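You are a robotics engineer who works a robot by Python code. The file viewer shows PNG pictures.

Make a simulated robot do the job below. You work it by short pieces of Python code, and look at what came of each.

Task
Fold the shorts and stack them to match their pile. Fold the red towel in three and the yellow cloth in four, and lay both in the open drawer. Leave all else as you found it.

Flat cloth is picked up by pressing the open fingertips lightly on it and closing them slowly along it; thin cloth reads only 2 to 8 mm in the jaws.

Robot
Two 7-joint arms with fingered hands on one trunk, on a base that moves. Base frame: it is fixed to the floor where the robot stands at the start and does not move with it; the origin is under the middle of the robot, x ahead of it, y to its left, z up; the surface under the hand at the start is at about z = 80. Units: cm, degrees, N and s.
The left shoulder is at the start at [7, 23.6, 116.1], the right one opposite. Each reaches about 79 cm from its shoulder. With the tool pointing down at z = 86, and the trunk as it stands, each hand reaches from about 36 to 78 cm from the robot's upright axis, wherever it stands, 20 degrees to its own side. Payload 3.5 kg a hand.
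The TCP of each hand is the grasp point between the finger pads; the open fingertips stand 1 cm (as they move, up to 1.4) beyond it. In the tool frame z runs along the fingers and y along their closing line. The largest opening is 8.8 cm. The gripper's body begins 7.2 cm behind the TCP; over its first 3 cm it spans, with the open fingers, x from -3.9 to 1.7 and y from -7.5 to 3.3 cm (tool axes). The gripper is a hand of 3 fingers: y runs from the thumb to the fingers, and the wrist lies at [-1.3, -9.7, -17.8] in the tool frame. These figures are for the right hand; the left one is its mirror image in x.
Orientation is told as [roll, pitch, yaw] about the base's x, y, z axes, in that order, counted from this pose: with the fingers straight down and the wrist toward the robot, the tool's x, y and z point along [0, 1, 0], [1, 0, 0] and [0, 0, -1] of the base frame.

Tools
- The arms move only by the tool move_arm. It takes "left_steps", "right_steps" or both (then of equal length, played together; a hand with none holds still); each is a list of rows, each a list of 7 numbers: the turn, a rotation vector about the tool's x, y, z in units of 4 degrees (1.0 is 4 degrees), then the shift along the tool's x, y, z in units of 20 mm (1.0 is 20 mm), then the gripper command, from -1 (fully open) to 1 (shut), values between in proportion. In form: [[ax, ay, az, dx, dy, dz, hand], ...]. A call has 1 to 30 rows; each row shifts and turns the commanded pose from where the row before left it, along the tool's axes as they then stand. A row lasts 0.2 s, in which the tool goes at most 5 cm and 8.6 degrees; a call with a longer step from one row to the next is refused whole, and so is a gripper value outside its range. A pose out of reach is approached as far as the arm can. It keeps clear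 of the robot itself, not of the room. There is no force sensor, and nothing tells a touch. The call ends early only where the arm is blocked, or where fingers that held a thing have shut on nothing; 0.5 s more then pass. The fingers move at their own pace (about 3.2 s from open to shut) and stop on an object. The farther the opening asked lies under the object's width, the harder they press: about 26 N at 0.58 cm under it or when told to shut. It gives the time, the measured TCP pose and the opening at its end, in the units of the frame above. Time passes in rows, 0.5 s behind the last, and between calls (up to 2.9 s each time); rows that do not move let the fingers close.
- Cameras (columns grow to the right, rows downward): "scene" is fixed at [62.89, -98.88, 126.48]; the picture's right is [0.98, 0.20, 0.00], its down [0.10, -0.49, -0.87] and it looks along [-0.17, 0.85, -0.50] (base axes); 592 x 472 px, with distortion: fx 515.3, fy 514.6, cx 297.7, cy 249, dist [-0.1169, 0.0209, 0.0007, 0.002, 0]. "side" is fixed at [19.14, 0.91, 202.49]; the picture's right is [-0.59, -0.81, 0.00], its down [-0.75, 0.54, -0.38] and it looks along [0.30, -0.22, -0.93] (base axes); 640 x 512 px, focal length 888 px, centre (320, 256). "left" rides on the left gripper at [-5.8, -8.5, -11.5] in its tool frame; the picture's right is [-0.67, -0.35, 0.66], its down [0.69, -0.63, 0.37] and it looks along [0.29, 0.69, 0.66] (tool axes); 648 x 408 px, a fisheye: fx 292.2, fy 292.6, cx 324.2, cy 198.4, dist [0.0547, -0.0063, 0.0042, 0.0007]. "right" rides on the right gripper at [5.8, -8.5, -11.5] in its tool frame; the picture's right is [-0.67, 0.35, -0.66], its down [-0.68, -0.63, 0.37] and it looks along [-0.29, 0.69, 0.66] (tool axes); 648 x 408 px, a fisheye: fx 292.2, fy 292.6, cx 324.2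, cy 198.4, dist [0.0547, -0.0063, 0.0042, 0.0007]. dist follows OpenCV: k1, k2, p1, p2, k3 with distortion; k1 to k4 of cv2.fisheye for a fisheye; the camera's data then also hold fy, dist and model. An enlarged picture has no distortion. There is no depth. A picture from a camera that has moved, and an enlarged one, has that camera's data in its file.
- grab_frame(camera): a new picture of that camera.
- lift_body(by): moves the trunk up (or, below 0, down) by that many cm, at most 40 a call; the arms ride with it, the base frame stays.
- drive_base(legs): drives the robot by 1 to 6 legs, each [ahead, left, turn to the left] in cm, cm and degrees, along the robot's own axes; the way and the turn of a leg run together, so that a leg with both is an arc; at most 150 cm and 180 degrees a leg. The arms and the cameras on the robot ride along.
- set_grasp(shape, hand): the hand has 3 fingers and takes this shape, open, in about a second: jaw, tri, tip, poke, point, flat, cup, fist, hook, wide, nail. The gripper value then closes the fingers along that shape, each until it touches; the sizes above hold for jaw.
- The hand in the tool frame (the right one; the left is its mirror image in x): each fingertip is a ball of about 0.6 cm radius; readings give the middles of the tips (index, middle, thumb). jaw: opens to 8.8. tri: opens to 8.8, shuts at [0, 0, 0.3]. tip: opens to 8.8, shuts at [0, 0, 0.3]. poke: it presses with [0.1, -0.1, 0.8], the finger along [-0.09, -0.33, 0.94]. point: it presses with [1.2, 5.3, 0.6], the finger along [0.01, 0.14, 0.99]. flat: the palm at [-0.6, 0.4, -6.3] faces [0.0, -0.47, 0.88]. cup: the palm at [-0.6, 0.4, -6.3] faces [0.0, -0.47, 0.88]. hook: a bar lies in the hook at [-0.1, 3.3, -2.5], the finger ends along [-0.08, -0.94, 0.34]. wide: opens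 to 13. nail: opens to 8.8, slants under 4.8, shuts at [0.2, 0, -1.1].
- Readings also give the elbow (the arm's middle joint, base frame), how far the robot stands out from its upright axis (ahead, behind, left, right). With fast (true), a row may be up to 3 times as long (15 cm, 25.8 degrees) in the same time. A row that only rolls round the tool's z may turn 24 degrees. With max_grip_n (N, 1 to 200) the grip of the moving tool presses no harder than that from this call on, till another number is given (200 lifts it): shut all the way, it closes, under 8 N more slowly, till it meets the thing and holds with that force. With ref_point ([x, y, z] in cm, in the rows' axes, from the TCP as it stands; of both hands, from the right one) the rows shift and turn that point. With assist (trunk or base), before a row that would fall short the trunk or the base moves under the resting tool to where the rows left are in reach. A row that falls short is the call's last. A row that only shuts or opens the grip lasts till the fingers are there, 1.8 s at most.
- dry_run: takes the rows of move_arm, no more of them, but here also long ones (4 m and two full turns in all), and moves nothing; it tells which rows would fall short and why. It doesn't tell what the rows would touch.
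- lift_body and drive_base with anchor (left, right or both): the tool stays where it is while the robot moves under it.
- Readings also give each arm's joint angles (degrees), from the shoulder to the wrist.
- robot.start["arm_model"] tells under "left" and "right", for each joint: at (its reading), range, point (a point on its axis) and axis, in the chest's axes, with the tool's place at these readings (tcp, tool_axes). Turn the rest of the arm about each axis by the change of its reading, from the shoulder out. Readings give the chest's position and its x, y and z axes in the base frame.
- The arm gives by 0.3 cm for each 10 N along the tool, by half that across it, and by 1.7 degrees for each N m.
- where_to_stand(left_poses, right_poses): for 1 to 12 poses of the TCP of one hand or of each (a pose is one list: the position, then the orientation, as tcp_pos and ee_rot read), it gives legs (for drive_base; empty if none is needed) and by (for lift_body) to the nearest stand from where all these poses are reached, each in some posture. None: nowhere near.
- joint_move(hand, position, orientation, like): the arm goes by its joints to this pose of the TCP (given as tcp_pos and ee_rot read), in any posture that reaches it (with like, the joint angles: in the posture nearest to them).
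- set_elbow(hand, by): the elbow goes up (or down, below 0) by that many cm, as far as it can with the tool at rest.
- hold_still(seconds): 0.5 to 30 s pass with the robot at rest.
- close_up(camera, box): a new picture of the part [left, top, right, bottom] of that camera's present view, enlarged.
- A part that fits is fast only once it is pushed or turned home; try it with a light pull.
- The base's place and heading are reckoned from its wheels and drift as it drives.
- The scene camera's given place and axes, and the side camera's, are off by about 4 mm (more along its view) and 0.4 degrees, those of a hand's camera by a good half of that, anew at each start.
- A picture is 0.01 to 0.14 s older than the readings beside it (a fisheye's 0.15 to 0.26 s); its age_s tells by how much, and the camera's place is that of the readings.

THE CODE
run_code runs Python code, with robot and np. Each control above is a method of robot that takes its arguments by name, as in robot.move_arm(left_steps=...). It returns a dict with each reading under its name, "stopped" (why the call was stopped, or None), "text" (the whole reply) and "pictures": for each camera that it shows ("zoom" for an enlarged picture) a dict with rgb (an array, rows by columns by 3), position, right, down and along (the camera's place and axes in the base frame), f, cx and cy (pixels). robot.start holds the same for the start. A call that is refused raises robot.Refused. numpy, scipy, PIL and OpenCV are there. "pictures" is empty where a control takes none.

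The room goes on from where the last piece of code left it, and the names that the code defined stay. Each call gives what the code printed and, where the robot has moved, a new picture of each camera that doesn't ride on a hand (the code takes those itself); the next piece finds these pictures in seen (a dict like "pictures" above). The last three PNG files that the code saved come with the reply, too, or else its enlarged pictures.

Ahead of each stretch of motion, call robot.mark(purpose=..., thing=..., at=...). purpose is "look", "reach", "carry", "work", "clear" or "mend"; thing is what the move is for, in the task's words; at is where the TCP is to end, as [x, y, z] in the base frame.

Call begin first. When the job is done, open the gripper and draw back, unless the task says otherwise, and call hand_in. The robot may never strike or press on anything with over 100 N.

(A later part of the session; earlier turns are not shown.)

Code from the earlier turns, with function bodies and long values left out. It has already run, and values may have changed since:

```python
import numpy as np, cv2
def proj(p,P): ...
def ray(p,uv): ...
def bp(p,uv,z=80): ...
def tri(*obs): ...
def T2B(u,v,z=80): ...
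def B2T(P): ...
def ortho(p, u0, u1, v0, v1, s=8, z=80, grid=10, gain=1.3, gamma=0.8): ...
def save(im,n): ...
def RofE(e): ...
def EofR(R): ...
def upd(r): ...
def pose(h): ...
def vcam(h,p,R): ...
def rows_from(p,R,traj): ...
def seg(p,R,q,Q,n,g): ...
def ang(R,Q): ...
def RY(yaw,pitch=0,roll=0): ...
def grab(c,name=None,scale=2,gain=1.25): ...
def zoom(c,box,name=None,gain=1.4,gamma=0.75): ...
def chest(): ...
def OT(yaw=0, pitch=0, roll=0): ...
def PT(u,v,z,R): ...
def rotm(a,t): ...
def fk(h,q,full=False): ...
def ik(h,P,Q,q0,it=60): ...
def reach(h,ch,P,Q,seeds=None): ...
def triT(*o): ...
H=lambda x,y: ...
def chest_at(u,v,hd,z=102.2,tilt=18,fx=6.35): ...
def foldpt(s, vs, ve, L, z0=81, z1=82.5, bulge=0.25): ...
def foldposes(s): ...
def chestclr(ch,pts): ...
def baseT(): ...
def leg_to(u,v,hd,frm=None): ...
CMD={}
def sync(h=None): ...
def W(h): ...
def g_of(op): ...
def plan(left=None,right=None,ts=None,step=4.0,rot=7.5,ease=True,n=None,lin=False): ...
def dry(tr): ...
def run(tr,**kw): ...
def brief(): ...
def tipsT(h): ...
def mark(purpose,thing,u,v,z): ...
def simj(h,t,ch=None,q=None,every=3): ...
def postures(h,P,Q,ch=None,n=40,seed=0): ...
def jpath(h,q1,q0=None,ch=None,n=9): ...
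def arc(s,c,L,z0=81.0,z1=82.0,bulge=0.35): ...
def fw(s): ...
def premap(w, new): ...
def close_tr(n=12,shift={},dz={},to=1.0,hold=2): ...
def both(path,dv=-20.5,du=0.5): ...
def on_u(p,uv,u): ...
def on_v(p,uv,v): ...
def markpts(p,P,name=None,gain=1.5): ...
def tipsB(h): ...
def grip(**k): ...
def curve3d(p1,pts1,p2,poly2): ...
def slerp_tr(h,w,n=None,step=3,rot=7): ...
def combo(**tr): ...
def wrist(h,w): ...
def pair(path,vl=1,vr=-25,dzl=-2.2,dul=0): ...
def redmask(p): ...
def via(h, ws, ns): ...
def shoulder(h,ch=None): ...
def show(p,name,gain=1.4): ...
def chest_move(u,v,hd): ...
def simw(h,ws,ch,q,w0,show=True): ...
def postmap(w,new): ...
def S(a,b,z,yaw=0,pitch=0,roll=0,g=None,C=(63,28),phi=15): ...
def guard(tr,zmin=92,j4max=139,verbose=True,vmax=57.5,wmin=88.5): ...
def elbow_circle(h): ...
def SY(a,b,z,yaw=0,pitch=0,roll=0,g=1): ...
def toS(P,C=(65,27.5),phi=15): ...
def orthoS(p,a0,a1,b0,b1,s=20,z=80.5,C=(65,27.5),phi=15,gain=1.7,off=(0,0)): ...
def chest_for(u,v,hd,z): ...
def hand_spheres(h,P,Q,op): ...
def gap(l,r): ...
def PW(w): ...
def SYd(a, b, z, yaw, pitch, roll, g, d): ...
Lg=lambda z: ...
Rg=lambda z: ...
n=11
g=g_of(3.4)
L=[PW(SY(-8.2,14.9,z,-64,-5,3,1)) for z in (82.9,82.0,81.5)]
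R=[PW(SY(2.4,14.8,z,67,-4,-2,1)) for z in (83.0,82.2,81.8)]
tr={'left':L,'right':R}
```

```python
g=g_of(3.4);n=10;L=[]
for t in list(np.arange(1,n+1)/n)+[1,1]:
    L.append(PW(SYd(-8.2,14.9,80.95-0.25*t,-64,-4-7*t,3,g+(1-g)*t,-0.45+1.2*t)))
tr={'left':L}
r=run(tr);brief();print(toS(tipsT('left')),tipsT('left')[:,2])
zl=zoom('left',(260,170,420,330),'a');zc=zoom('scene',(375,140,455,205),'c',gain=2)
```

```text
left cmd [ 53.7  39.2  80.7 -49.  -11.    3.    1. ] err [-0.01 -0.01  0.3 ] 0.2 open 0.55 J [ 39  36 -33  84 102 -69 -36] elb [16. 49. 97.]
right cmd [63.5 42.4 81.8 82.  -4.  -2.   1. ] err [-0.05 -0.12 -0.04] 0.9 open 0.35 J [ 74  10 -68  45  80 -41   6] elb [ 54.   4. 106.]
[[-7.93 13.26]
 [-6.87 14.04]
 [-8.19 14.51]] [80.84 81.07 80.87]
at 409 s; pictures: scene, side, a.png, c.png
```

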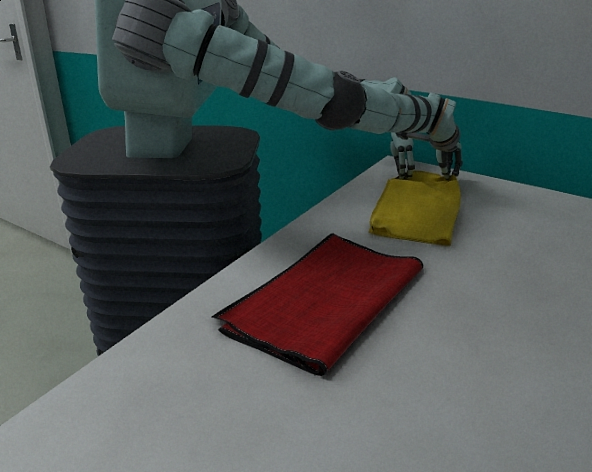

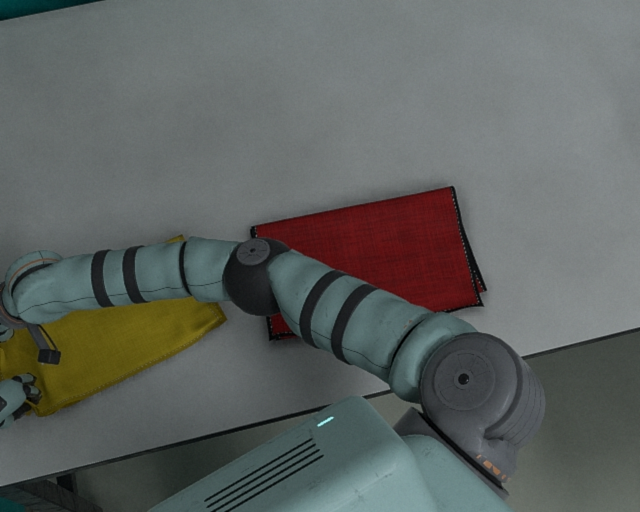

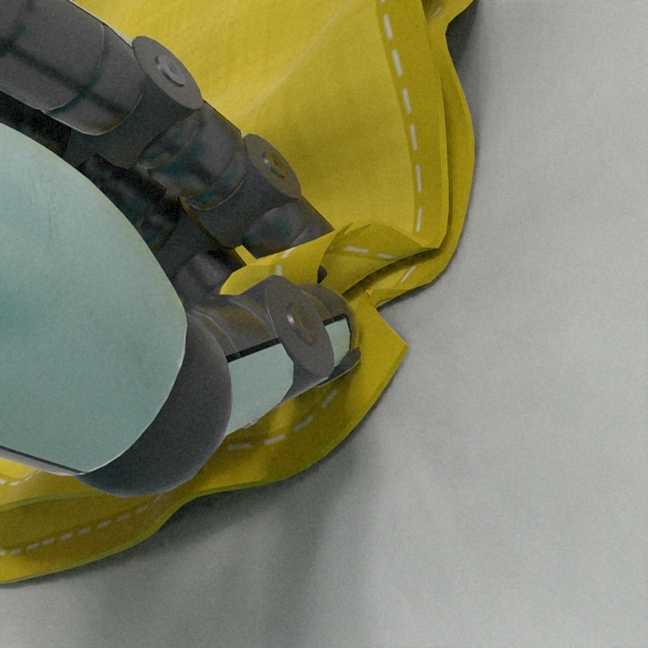

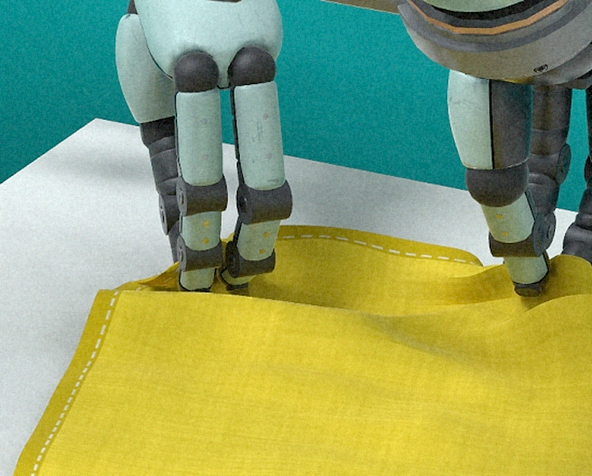

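```python
tr=plan(left=[SY(-7.8,13.6,85,-68,-8,3,1)],right=[SY(2.5,14.2,85.3,72,-6,-2,1)],step=1.3)
print(min(gap(a,b) for a,b in zip(tr['left'],tr['right'])))
if dry(tr):
    mark('work','yellow cloth',58,41,85)
    r=run(tr);brief()
    zl=zoom('left',(230,130,470,370),'a');zc=zoom('scene',(375,125,485,210),'c',gain=2)
```

```text
2.545255674101739
5 rows: every row is in reach
left cmd [ 53.9  38.6  85.  -53.   -8.    3.    1. ] err [-0.04 -0.01  0.  ] 0.2 open 0.31 J [ 45  39 -36  88 105 -76 -29] elb [ 18.  50. 100.]
right cmd [63.7 41.9 85.3 87.  -6.  -2.   1. ] err [ 0.04 -0.15 -0.01] 0.9 open 0.35 J [ 75  15 -66  53  84 -45   2] elb [ 56.   2. 107.]
at 411 s; pictures: scene, side, a.png, c.png
```

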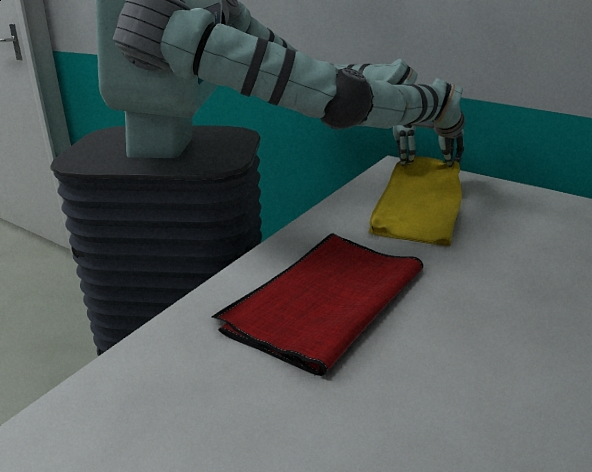

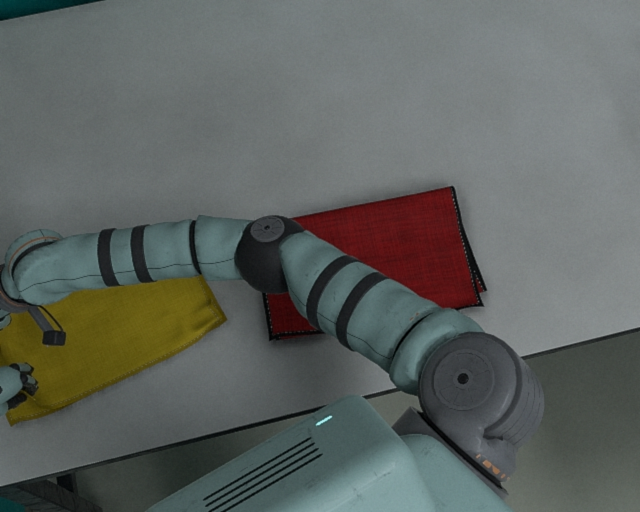

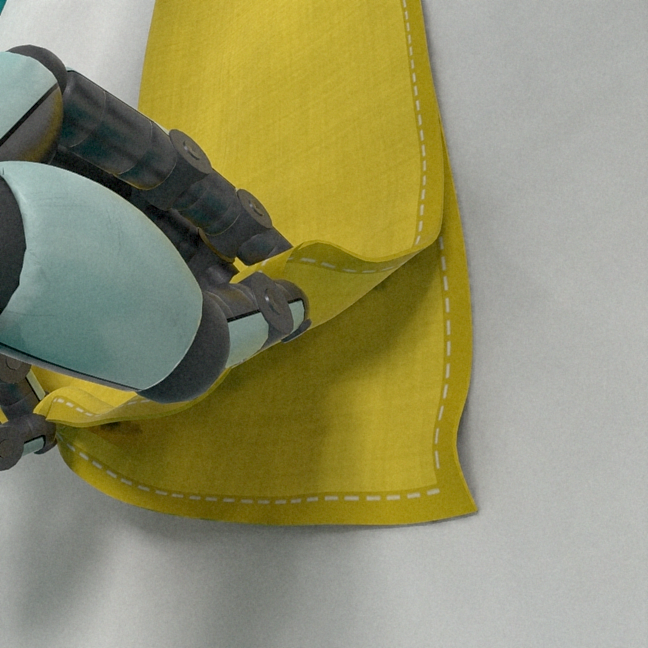

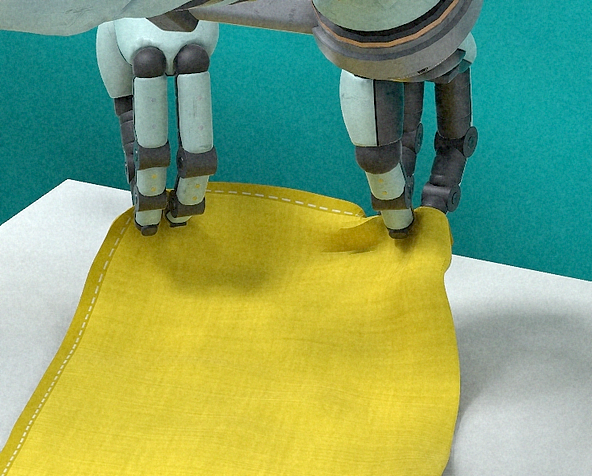

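```python
tr=plan(left=[SY(-7.6,14.2,84.5,-72,-18,8,1)],right=[SY(2.5,12.2,90,86,-16,5,1)],step=1.4)
print(min(gap(a,b) for a,b in zip(tr['left'],tr['right'])))
if guard(tr,vmax=54) and dry(tr):
    mark('mend','yellow cloth',64,40,90)
    r=run(tr);brief()
    zl=zoom('left',(200,110,470,380),'a');zc=zoom('scene',(375,115,495,215),'c',gain=2);zs=zoom('side',(0,340,100,440),'b',gain=1.9)
```

```text
3.64289458963254
left elbow low 999 wrist low 98 vmax 51 j4 87 lim 53 err 0.0 end [ 39.  36. -29.  84. 111. -72. -47.] [16. 49. 97.] OK
right elbow low 106 wrist low 102 vmax 30 j4 52 lim 38 err 0.0 end [ 72.  17. -50.  48. 114. -58. -32.] [ 57.   1. 107.] OK
5 rows: every row is in reach
left cmd [ 54.   39.2  84.5 -57.  -18.    8.    1. ] err [ 0.05 -0.04  0.14] 0.3 open 0.31 J [ 38  37 -29  86 111 -72 -46] elb [16. 49. 97.]
right cmd [ 64.3  39.9  90.  101.  -16.    5.    1. ] err [-0.09 -0.28 -0.07] 1.3 open 0.04 J [ 70  19 -50  52 112 -56 -31] elb [ 57.  -0. 106.]
at 412 s; pictures: scene, side, a.png, c.png, b.png
```

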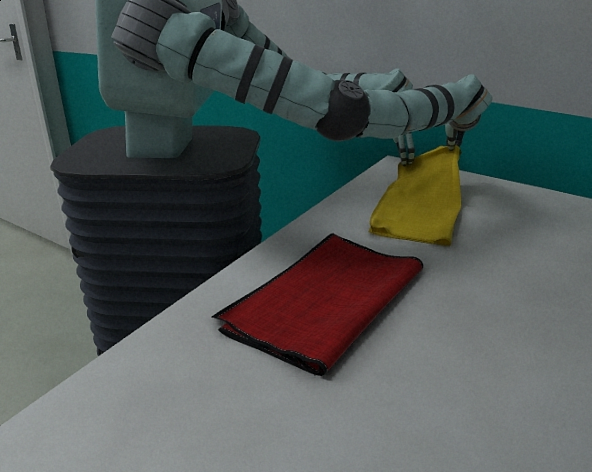

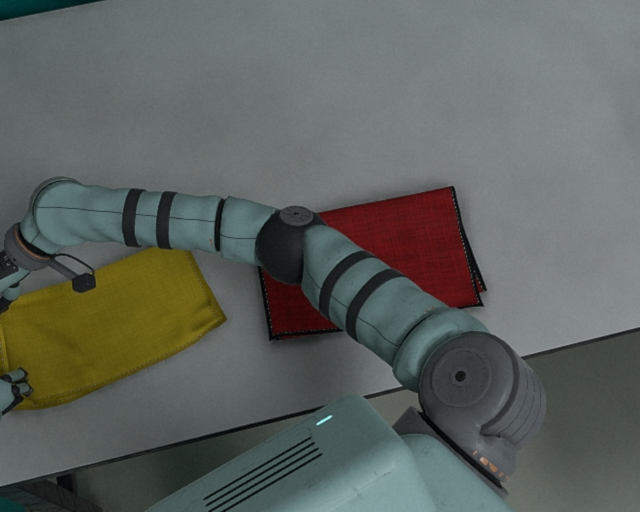

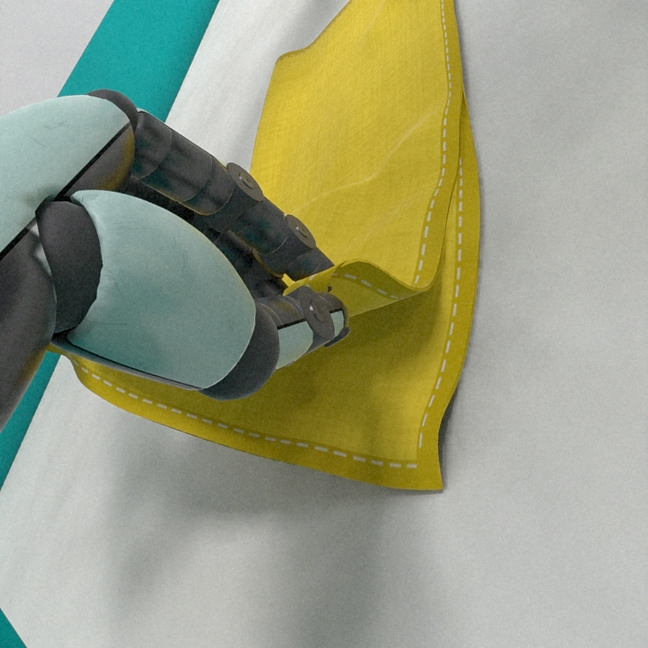

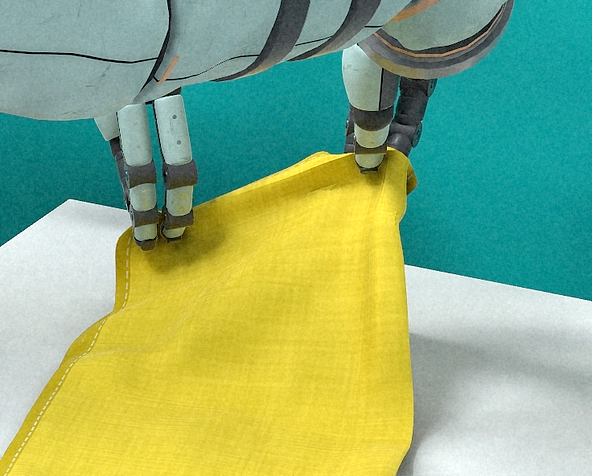

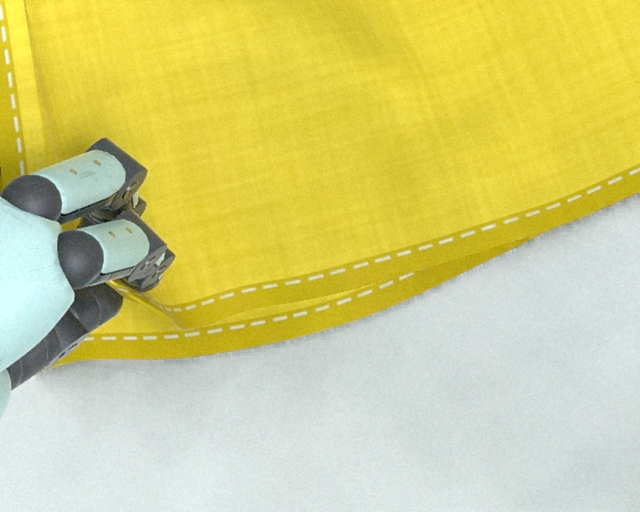

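```python
Cn=B2T(bp(zl,[(443,490)],80.3));print('corner',toS(Cn),triT((zl,(443,490)),(zs,(48,367))))
def toS3(P): P=np.atleast_2d(P);return np.c_[toS(P),P[:,2].round(2)]
pts=[(400,486),(360,479),(330,472),(275,458),(220,442),(170,427),(120,408),(78,380)]
o=B2T(zl['position'])
for bend in (13,14.5,16):
    A=np.array(SY(*toS(Cn)[0],0)[:2]);Bq=np.array(SY(1.5,bend,0)[:2]);nrm=np.array([-(Bq-A)[1],(Bq-A)[0],0])
    out=[]
    for d in ray(zl,pts):
        dT=B2T(zl['position']+d)-o;t=(np.r_[A,0]-o)@nrm/(dT@nrm);out.append(o+dT*t)
    out=np.array(out);print(bend,toS3(out).round(1).tolist(),np.linalg.norm(np.diff(np.vstack([Cn,out]),axis=0),axis=1).round(1))
zq=zoom('left',(260,270,420,340),'a')
print(toS3(tipsT('left')),toS3(tipsT('right')))
```

```text
corner [[-7.39 17.56]] ([53.2, 42.8, 80.7], [0.32, 0.32])
13 [[-12.2, 20.0, 86.4], [-13.4, 20.7, 88.1], [-13.9, 20.9, 88.8], [-14.3, 21.1, 89.7], [-14.6, 21.2, 90.3], [-14.7, 21.3, 90.7], [-14.6, 21.2, 91.0], [-13.5, 20.7, 91.1]] [8.2 2.2 0.8 1.  0.6 0.5 0.3 1.2]
14.5 [[-4.8, 16.7, 79.3], [-2.7, 15.9, 79.1], [-1.4, 15.5, 79.4], [0.7, 14.8, 80.3], [2.1, 14.3, 82.0], [3.2, 13.9, 83.7], [2.4, 14.2, 86.1], [-2.5, 15.9, 88.8]] [2.9 2.3 1.4 2.5 2.2 2.1 2.6 5.8]
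16 [[-6.4, 17.4, 80.8], [-5.7, 17.3, 81.6], [-5.4, 17.2, 82.3], [-4.8, 17.1, 83.8], [-4.5, 17.1, 85.3], [-4.3, 17.0, 86.6], [-4.5, 17.0, 88.1], [-5.6, 17.2, 89.5]] [1.1 1.  0.8 1.5 1.5 1.4 1.4 1.8]
[[-7.66 13.21 84.55]
 [-6.42 13.83 84.82]
 [-7.79 14.54 84.5 ]] [[ 1.77 12.44 89.8 ]
 [ 3.38 12.5  89.7 ]
 [ 2.33 11.97 90.05]]
at 412 s; pictures: a.png
```

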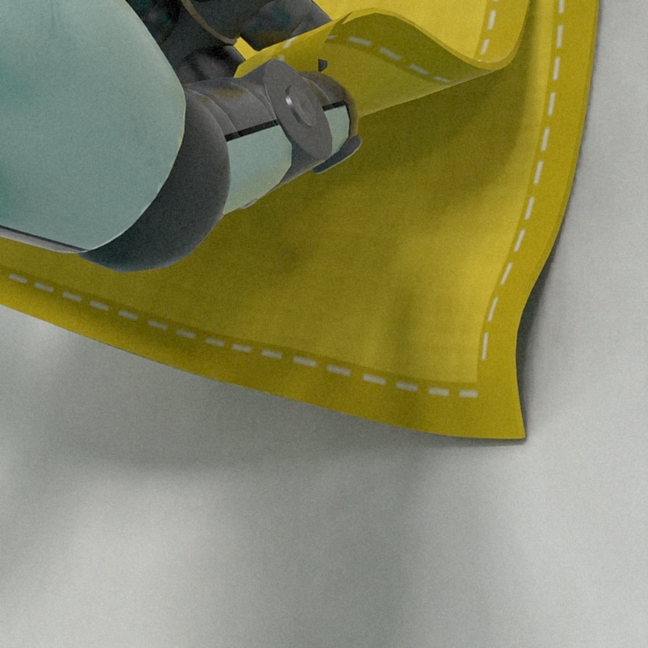

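```python
near=[(485,352),(487,325),(493,299),(503,274),(516,248),(527,223),(534,198),(540,173),(545,148),(549,122),(553,98),(556,72),(559,47),(561,24)]
Pn=B2T(bp(zq,near,80.45));print(np.linalg.norm(np.diff(Pn,axis=0),axis=1).round(2))
per=np.median(np.linalg.norm(np.diff(Pn,axis=0),axis=1)[-6:]);print(per)
end=[(468,394),(437,391),(406,386),(374,379),(342,372),(306,362),(271,353),(241,345),(213,337),(185,331),(158,324),(129,315),(101,307),(72,297),(44,287),(17,277)]
for z0 in (80.5,80.9):
    D=ray(zq,end);D/=np.linalg.norm(D,axis=1)[:,None];o=zq['position'];P=[bp(zq,[end[0]],z0)[0]]
    for d in D[1:]:
        w=P[-1]-o;t0=w@d;disc=per**2-(w@w-t0**2);t=t0-np.sqrt(max(disc,0));P.append(o+d*t)
    print(toS3(B2T(np.array(P))).round(1).tolist())
```

```text
[0.39 0.38 0.4  0.44 0.41 0.39 0.4  0.4  0.43 0.4  0.45 0.45 0.42]
0.42691779179804645
[[-6.4, 16.8, 80.5], [-6.1, 16.8, 80.8], [-5.8, 16.7, 81.2], [-5.5, 16.7, 81.6], [-5.3, 16.6, 81.9], [-5.0, 16.5, 82.4], [-4.7, 16.4, 82.9], [-4.5, 16.4, 83.3], [-4.3, 16.3, 83.6], [-4.1, 16.3, 84.0], [-4.0, 16.3, 84.4], [-3.8, 16.2, 84.8], [-3.6, 16.2, 85.2], [-3.4, 16.1, 85.7], [-3.3, 16.0, 86.1], [-3.2, 16.0, 86.5]]
[[-6.8, 17.0, 80.9], [-6.5, 17.0, 81.2], [-6.2, 16.9, 81.6], [-6.0, 16.9, 81.9], [-5.7, 16.8, 82.3], [-5.4, 16.7, 82.7], [-5.2, 16.6, 83.2], [-5.0, 16.6, 83.6], [-4.8, 16.6, 84.0], [-4.7, 16.6, 84.4], [-4.6, 16.6, 84.8], [-4.5, 16.5, 85.2], [-4.4, 16.5, 85.6], [-4.2, 16.4, 86.0], [-4.2, 16.4, 86.4], [-4.2, 16.4, 86.9]]
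at 412 s; pictures: none, as the robot has not moved
```

```python
def shifted(p,du,dv):
    q=dict(p);q['position']=np.array(p['position'])-(T2B(du,dv,0)-T2B(0,0,0));return q
for t in tipsT('left')[:2]: print(proj(zs,T2B(*t)).round(),proj(shifted(zs,0.1,0.8),T2B(*t)).round(),proj(zc,T2B(*t)).round(),proj(shifted(zc,0.1,0.8),T2B(*t)).round())
zs2=shifted(zs,0.1,0.8)
c3=curve3d(zl,[(443,488),(440,450),(446,415),(460,380),(470,330),(479,270),(481,200),(477,150),(470,110)],zs2,[(20,375),(48,367),(70,361),(120,361),(180,358),(240,350),(300,337),(360,316),(420,293),(480,263),(530,240),(600,208)])
print(np.c_[toS3(c3[:,:3]),c3[:,3]])
```

```text
[181. 263.] [151. 267.] [134. 239.] [142. 234.]
[139. 232.] [108. 235.] [161. 232.] [170. 228.]
[[ -7.23  17.47  80.2    0.01]
 [ -7.63  16.74  80.5    0.01]
 [ -8.05  15.93  80.6    0.01]
 [ -8.5   15.01  80.4    0.02]
 [ -9.06  13.71  80.4    0.02]
 [ -9.62  12.    80.4    0.  ]
 [-10.2    9.46  80.4    0.  ]
 [-10.38   7.23  80.4    0.  ]
 [-10.51   5.2   80.5    0.01]]
at 412 s; pictures: none, as the robot has not moved
```

```python
def thumb_at(a,b,z,yaw,pitch,roll,op):
    w=SY(a,b,z,yaw,pitch,roll,g_of(op));Q=OT(*w[3:6]);P=T2B(*w[:3])-Q@np.array([0,-(op/2+.6),0.25]);return (*B2T(P),*w[3:])
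def clear_env(h,t):
    lo=1e9;vm=-1e9
    for P,Q,g in t:
        c,r_=hand_spheres(h,P,Q,(1-g)*4.4);c=np.array([B2T(x) for x in c])
        m=(c[:,0]+r_>44)&(np.arange(len(c))>2);lo=min(lo,(c[m,2]-r_[m]).min());vm=max(vm,(c[:,1]+r_).max())
    return round(lo,1),round(vm,1)
o_=(-100,-18,28)
w1=SY(-7.6,14.6,84.4,-80,-18,12,g_of(3));w2=thumb_at(-6.6,19.6,82.6,-96,-17,24,6.5);w3=thumb_at(-5.3,19.3,81.15,*o_,6.5);w4=thumb_at(-5.3,15.2,81.15,*o_,6.5)
tr=plan(left=[w1,w2,w3,w4],step=1.0,rot=4)
print(clear_env('left',tr['left']),min(gap(a,(*CMD['right'],1)) for a in tr['left']));guard(tr,vmax=56);dry(tr)
for w in (w2,w3,w4):
    P,Q,g=PW(w);print(toS3(np.array([B2T(P+Q@np.array(x)) for x in [(-.5,3.85,.3),(.9,3.85,.3),(0,-3.85,.25)]])).round(1).tolist(),wrist('left',w))
```

```text
(np.float64(82.2), np.float64(59.8)) 7.054594242791012
left elbow low 999 wrist low 95 vmax 55 j4 84 lim 39 err 0.0 end [ 41.  28. -26.  72. 120. -83. -81.] [19. 46. 96.] OK
14 rows: every row is in reach
[[-7.8, 12.2, 84.6], [-6.5, 12.3, 85.2], [-6.6, 19.6, 82.6]] [45.8 54.2 97.2]
[[-7.0, 12.1, 83.3], [-5.8, 12.1, 83.9], [-5.3, 19.3, 81.2]] [46.7 54.8 95.1]
[[-7.0, 8.0, 83.3], [-5.8, 8.0, 83.9], [-5.3, 15.2, 81.2]] [47.7 50.8 95.1]
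at 412 s; pictures: scene, side
```

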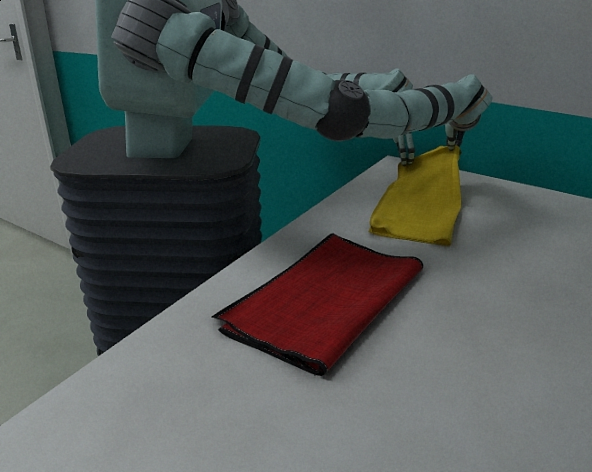

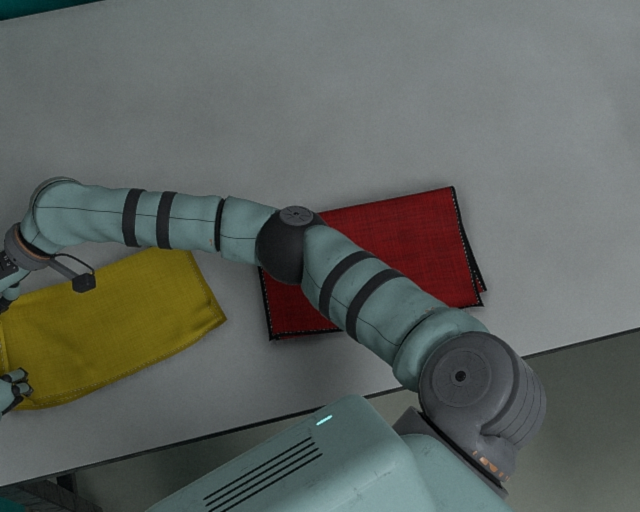

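```python
o_=(-100,-15,28)
w1=SY(-7.6,14.6,84.0,-80,-16,12,g_of(3));w2=thumb_at(-6.6,18.9,82.7,-95,-15,22,5.5);w3=thumb_at(-5.4,18.9,81.2,*o_,6.5)
tr={'left':via('left',[w1,w2,w3],[6,5,3])}
print(clear_env('left',tr['left']))
if guard(tr,vmax=54.5) and dry(tr):
    mark('mend','yellow cloth',*w3[:3])
    r=run(tr);brief();print(toS3(tipsT('left')))
    zl=zoom('left',(200,110,470,380),'a');zc=zoom('scene',(375,115,495,215),'c',gain=2);zs=zoom('side',(0,340,100,440),'b',gain=1.9)
```

```text
(np.float64(82.3), np.float64(58.6))
left elbow low 999 wrist low 96 vmax 54 j4 84 lim 43 err 0.0 end [ 41.  31. -25.  71. 121. -86. -83.] [19. 47. 97.] OK
14 rows: every row is in reach
left cmd [ 55.1  40.7  82.4 -85.  -15.   28.   -0.5] err [-0.   -0.02  0.01] 0.4 open 6.75 J [ 40  32 -25  73 121 -85 -82] elb [18. 47. 97.]
right cmd [ 64.3  39.9  90.  101.  -16.    5.    1. ] err [-0.03 -0.25 -0.05] 1.2 open 0.0 J [ 70  19 -50  52 112 -56 -31] elb [ 57.  -0. 106.]
[[-7.04 11.57 82.7 ]
 [-5.72 11.53 83.42]
 [-5.28 18.97 81.15]]
at 416 s; pictures: scene, side, a.png, c.png, b.png
```

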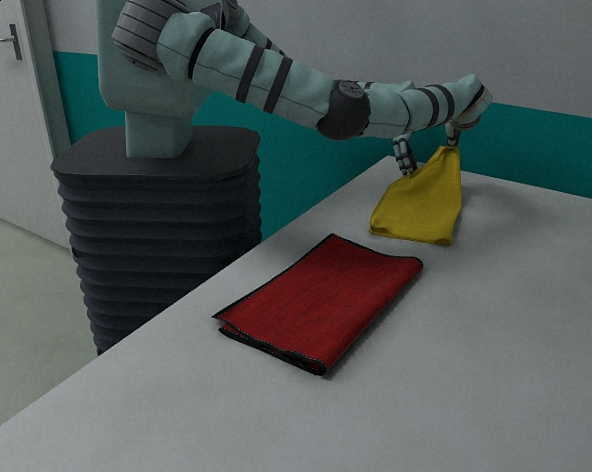

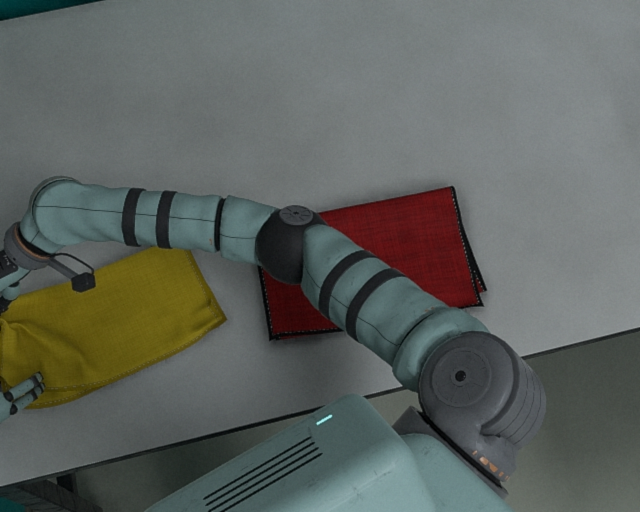

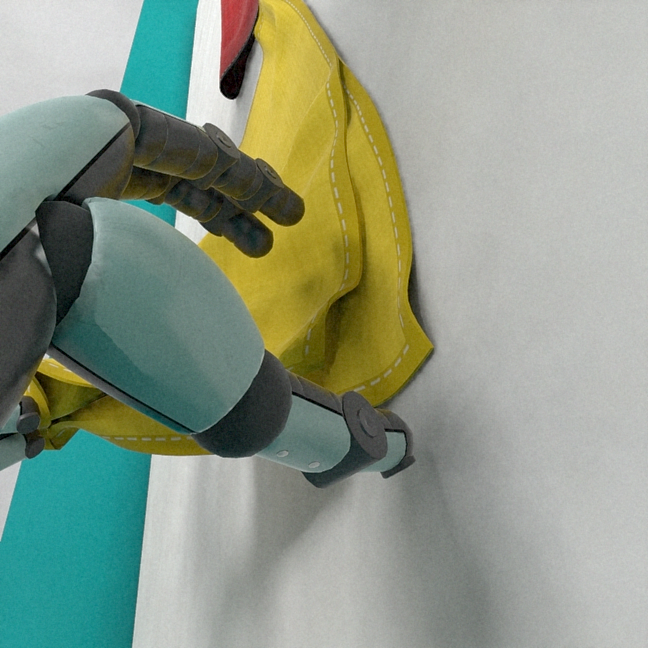

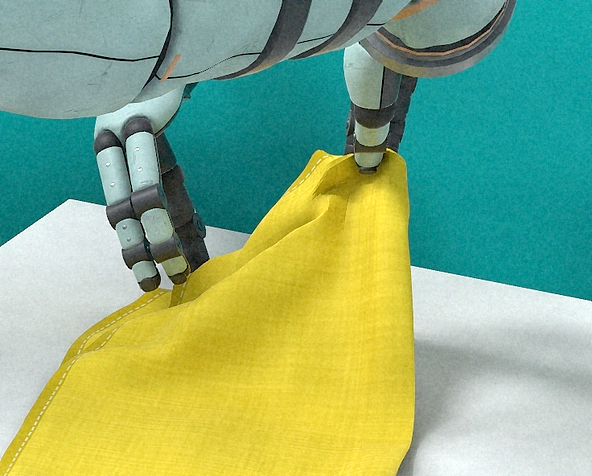

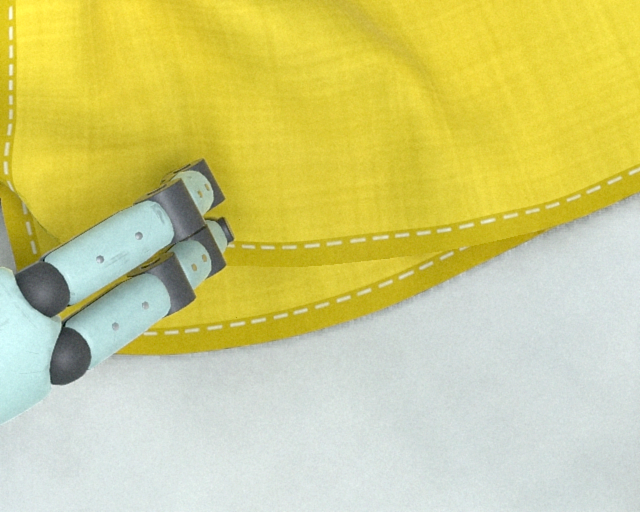

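```python
zq=zoom('left',(290,200,400,310),'a')
zs2=shifted(zs,0.1,0.8)
print('lower corner',toS(B2T(bp(zl,[(434,348)],80.3))))
up=curve3d(zl,[(358,285),(360,240),(354,180),(348,120)],zs2,[(120,262),(180,262),(230,262),(290,265),(350,263),(410,255),(470,245),(540,230)])
print(np.c_[toS3(up[:,:3]),up[:,3]])
zr=zoom('right',(60,180,330,408),'b')
```

```text
lower corner [[-7.12 17.56]]
[[-6.12 13.86 80.9   0.02]
 [-6.9  12.51 80.7   0.  ]
 [-7.99 10.73 80.8   0.01]
 [-9.2   8.16 80.8   0.01]]
at 416 s; pictures: a.png, b.png
```

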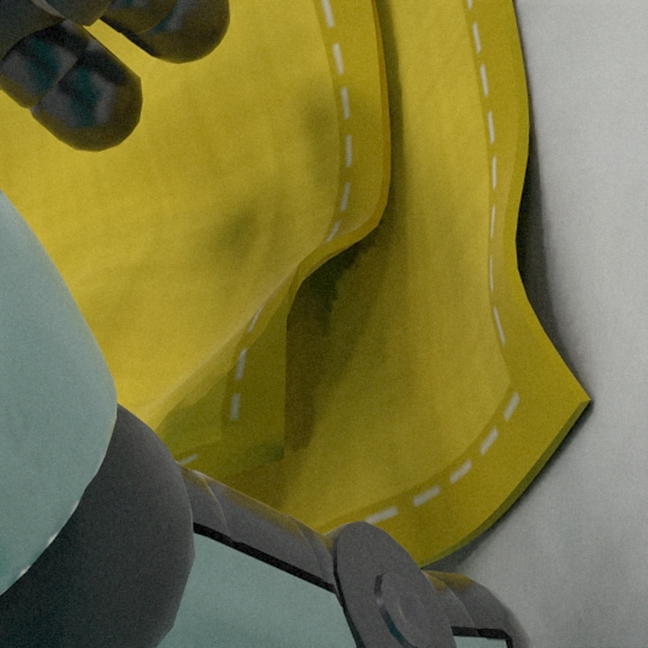

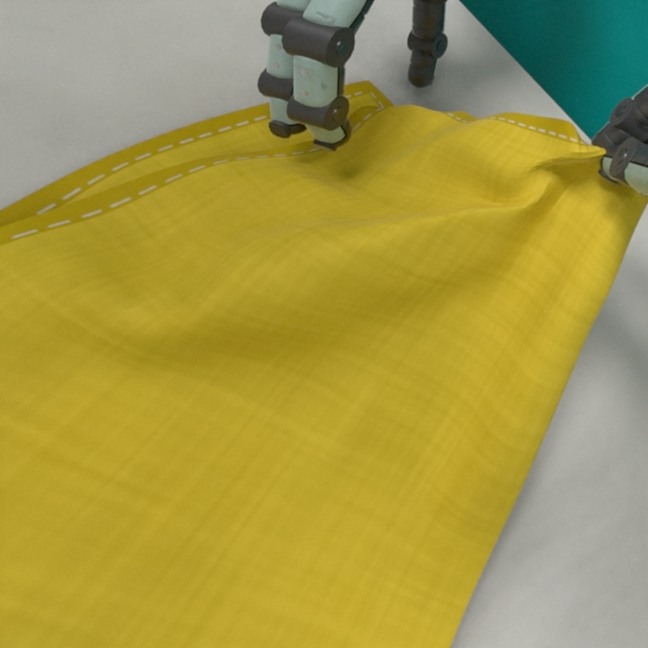

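```python
def stitch3d(p,pts,z0,per=0.43):
    D=ray(p,pts);D/=np.linalg.norm(D,axis=1)[:,None];o=p['position'];P=[bp(p,[pts[0]],z0)[0]]
    for d in D[1:]:
        w=P[-1]-o;t0=w@d;disc=per**2-(w@w-t0**2);P.append(o+d*(t0-np.sqrt(max(disc,0))))
    return toS3(B2T(np.array(P))).round(1)
print('corner',toS3(B2T(tri((zq,(591,401)),(zr,(369,80)))[0])))
print('edge');
for uv in [(560,440),(520,490),(480,530),(425,565)]:
    c=curve3d(zq,[uv],zr,[(369,80),(382,92),(396,106),(420,125)]);print(toS3(c[:,:3]),c[:,3])
print('ridge hem',toS3(curve3d(zq,[(375,222),(300,275)],zr,[(200,163),(260,158),(310,150),(345,128),(365,112),(385,105),(400,106)])[:,:3]))
for z in (81,81.5,82): print('upper corner if z',z,toS3(B2T(bp(zq,[(284,457)],z))))
print(toS3(tipsT('left')),proj(zq,T2B(*tipsT('left')[2])).round())
for a_,b_,z_ in [(-4,17,81.2),(-4,17,82),(-3,17,82),(-3,17,83),(-5,17.3,81)]: print((a_,b_,z_),proj(zq,T2B(*SY(a_,b_,z_)[:3])).round(),proj(zr,T2B(*SY(a_,b_,z_)[:3])).round())
```

```text
corner [[-7.17 17.62 80.35]]
edge
[[-6.69 17.53 80.4 ]] [0.01]
[[-5.92 17.32 80.4 ]] [0.]
[[-5.15 17.11 80.4 ]] [0.]
[[-4.4  16.81 80.6 ]] [0.02]
ridge hem [[-6.12 13.86 80.9 ]
 [-5.92 14.63 81.9 ]]
upper corner if z 81 [[-2.96 13.97 81.  ]]
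upper corner if z 81.5 [[-3.9  15.01 81.5 ]]
upper corner if z 82 [[-4.84 16.05 82.  ]]
[[-7.04 11.57 82.7 ]
 [-5.72 11.53 83.42]
 [-5.28 18.97 81.15]] [473. 692.]
(-4, 17, 81.2) [359. 606.] [425. 116.]
(-4, 17, 82) [278. 600.] [433. 107.]
(-3, 17, 82) [248. 675.] [450. 119.]
(-3, 17, 83) [146. 669.] [460. 108.]
(-5, 17.3, 81) [423. 555.] [409. 103.]
at 416 s; pictures: none, as the robot has not moved
```

```python
w3=thumb_at(-2.6,18.3,81.2,-100,-16,30,6.5);w4=thumb_at(-2.4,16.3,81.2,-102,-20,30,6.5);w5=thumb_at(-2.7,14.4,81.3,-104,-23,30,6.5)
tr=plan(left=[w3,w4,w5],step=1.0,rot=4)
print(clear_env('left',tr['left']),min(gap(a,(*CMD['right'],1)) for a in tr['left']))
if guard(tr,vmax=55) and dry(tr):
    r=run(tr);brief();print(toS3(tipsT('left')))
    zl=zoom('left',(240,150,430,340),'a');zc=zoom('scene',(375,115,495,215),'c',gain=2);zr=zoom('right',(150,170,330,350),'b')
```

```text
(np.float64(82.2), np.float64(58.8)) 5.430842221060941
left elbow low 999 wrist low 94 vmax 54 j4 70 lim 36 err 0.0 end [ 46.  23. -24.  58. 128. -90. -89.] [23. 45. 97.] OK
8 rows: every row is in reach
left cmd [ 58.6  37.2  83.  -89.  -23.   30.   -0.5] err [-0.02  0.03 -0.02] 0.4 open 6.75 J [ 46  24 -24  60 128 -90 -88] elb [23. 45. 97.]
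right cmd [ 64.3  39.9  90.  101.  -16.    5.    1. ] err [-0.02 -0.28 -0.05] 1.3 open 0.0 J [ 70  19 -50  52 112 -56 -31] elb [ 57.  -0. 106.]
[[-4.79  7.53 83.76]
 [-3.47  7.5  84.49]
 [-2.55 14.51 81.23]]
at 418 s; pictures: scene, side, a.png, c.png, b.png
```

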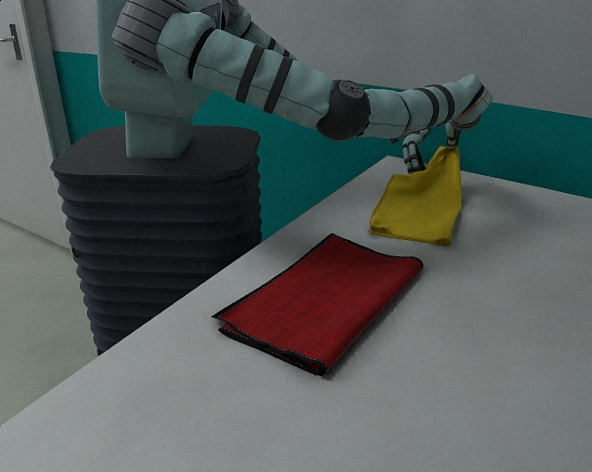

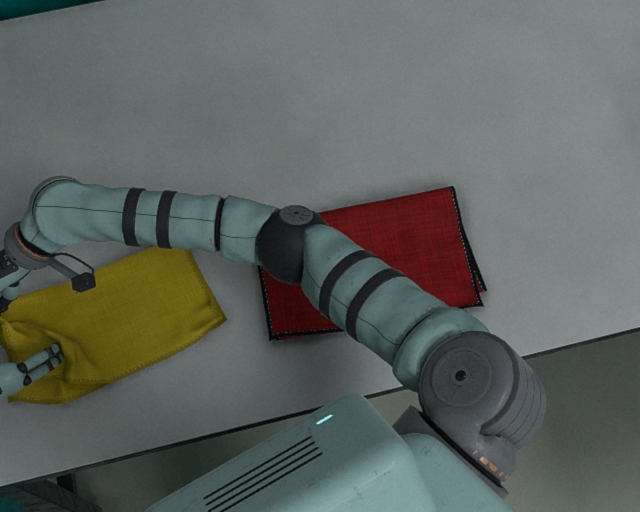

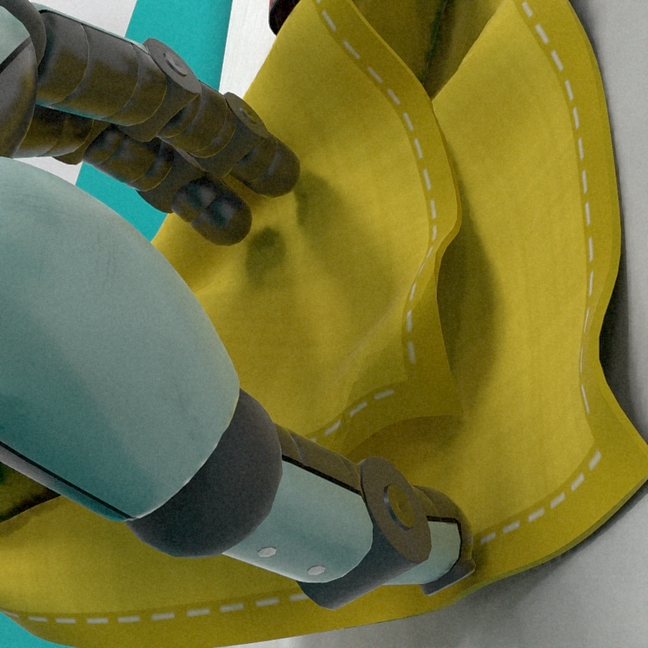

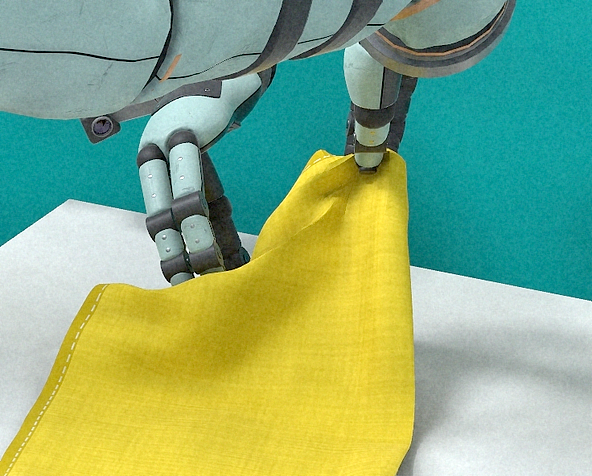

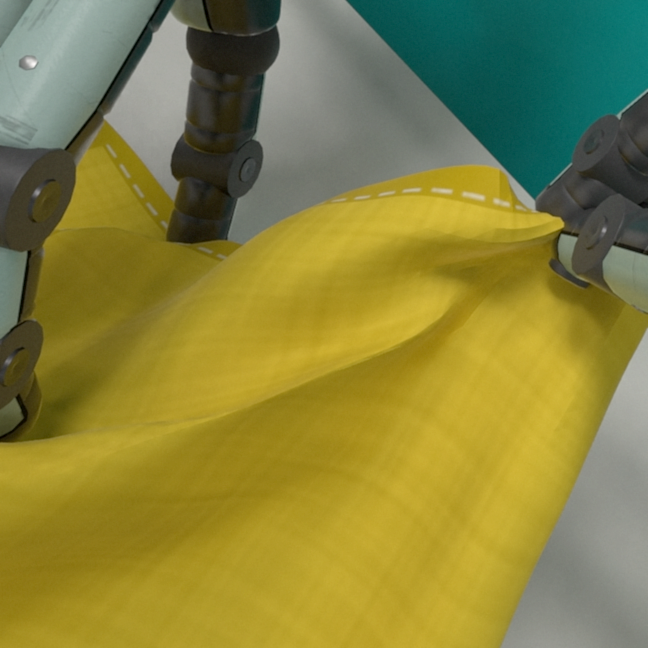

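```python
zq=zoom('left',(310,230,450,370),'a')
zq2=zoom('right',(160,190,240,270),'b')
print('corner',triT((zl,(650,476)),(zr,(104,119))))
print(toS3(np.array(triT((zl,(650,476)),(zr,(104,119)))[0])))
c=curve3d(zl,[(600,528),(540,562),(480,587),(420,612),(330,630),(200,645)],zr,[(104,119),(135,160),(170,205),(205,235),(240,245),(270,255)]);print(np.c_[toS3(c[:,:3]),c[:,3]])
zs=zoom('side',(0,310,120,430),'c',gain=1.9)
```

```text
corner ([54.7, 42.1, 80.5], [0.03, 0.03])
[[-6.17 16.77 80.5 ]]
[[-4.97 16.24 80.4   0.01]
 [-3.76 15.71 80.5   0.01]
 [-2.75 15.23 80.9   0.01]
 [-1.95 15.12 81.4   0.01]
 [-1.23 14.72 82.3   0.39]
 [-0.92 14.33 83.7   1.77]]
at 418 s; pictures: a.png, b.png, c.png
```

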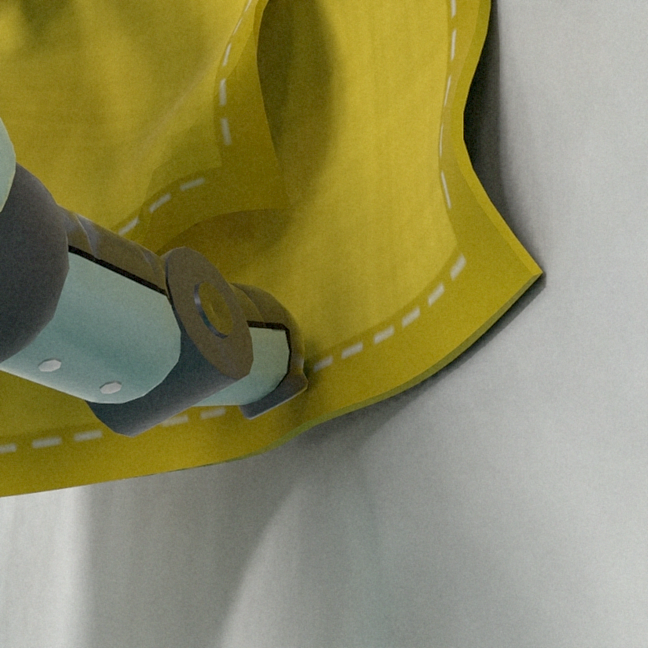

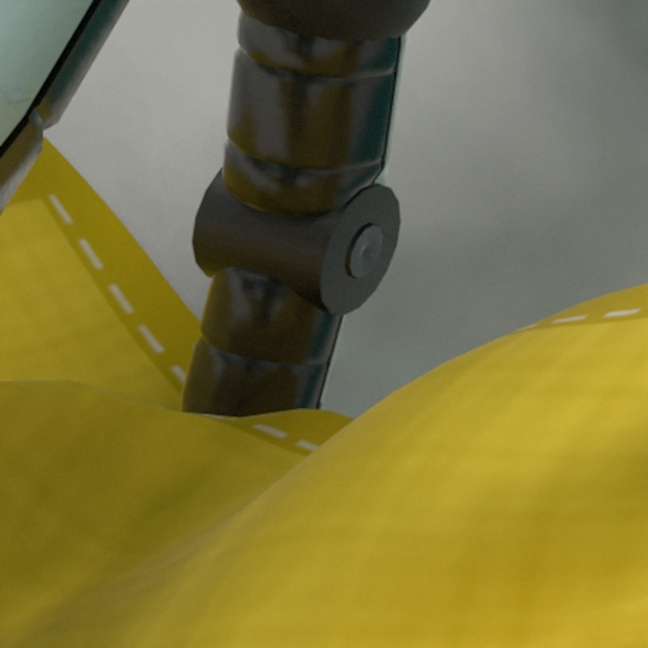

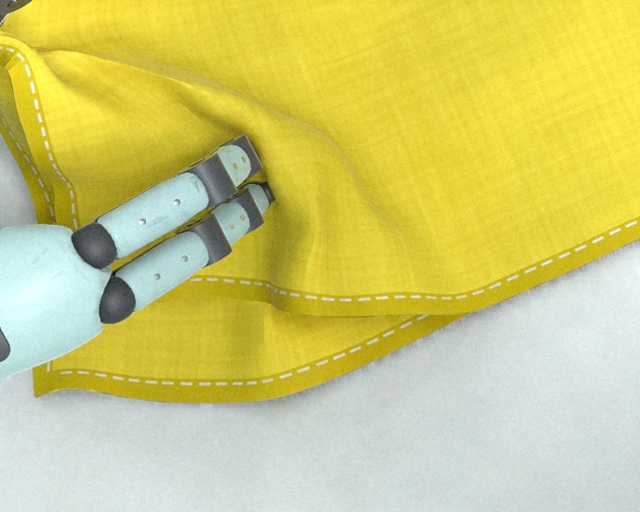

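```python
g=g_of(6.5)
Lw=[thumb_at(-4,17,83.2,-98,-20,26,6.5),SY(-9,15.5,87,-70,-14,8,g),SY(-10.5,17,88,-40,-10,-12,g)]
Rw=[SY(2.5,11.2,91,86,-16,5,1),SY(2.5,8,93.8,88,-18,5,1),SY(2.5,3.5,96.3,90,-20,5,1)]
tr=plan(left=Lw,right=Rw,step=1.6,rot=6)
print(clear_env('left',tr['left']),min(gap(a,b) for a,b in zip(tr['left'],tr['right'])))
if guard(tr,vmax=54.5) and dry(tr):
    mark('mend','yellow cloth',66.5,31.5,96.3)
    r=run(tr);brief()
    b=grab('left','a');zc=zoom('scene',(360,100,500,250),'c',gain=2);zs=zoom('side',(0,250,200,440),'b',gain=1.9)
```

```text
(np.float64(82.7), np.float64(58.2)) 5.727010429582752
left elbow low 999 wrist low 95 vmax 53 j4 98 lim 37 err 0.0 end [ 38.  48. -32.  98. 102. -67.  -1.] [ 13.  53. 101.] OK
right elbow low 106 wrist low 104 vmax 26 j4 69 lim 41 err 0.0 end [ 66.  34. -45.  69. 122. -66. -28.] [ 60.  -8. 107.] OK
14 rows: every row is in reach
left cmd [ 50.5  41.2  88.  -25.  -10.  -12.   -0.5] err [-0.02  0.    0.01] 0.2 open 6.75 J [ 37  48 -30  99 101 -68   0] elb [ 12.  52. 100.]
right cmd [ 66.5  31.5  96.3 105.  -20.    5.    1. ] err [-0.02 -0.39 -0.16] 0.8 open 0.0 J [ 66  36 -45  72 122 -64 -28] elb [ 61.  -9. 107.]
at 422 s; pictures: scene, side, a.png, c.png, b.png
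```

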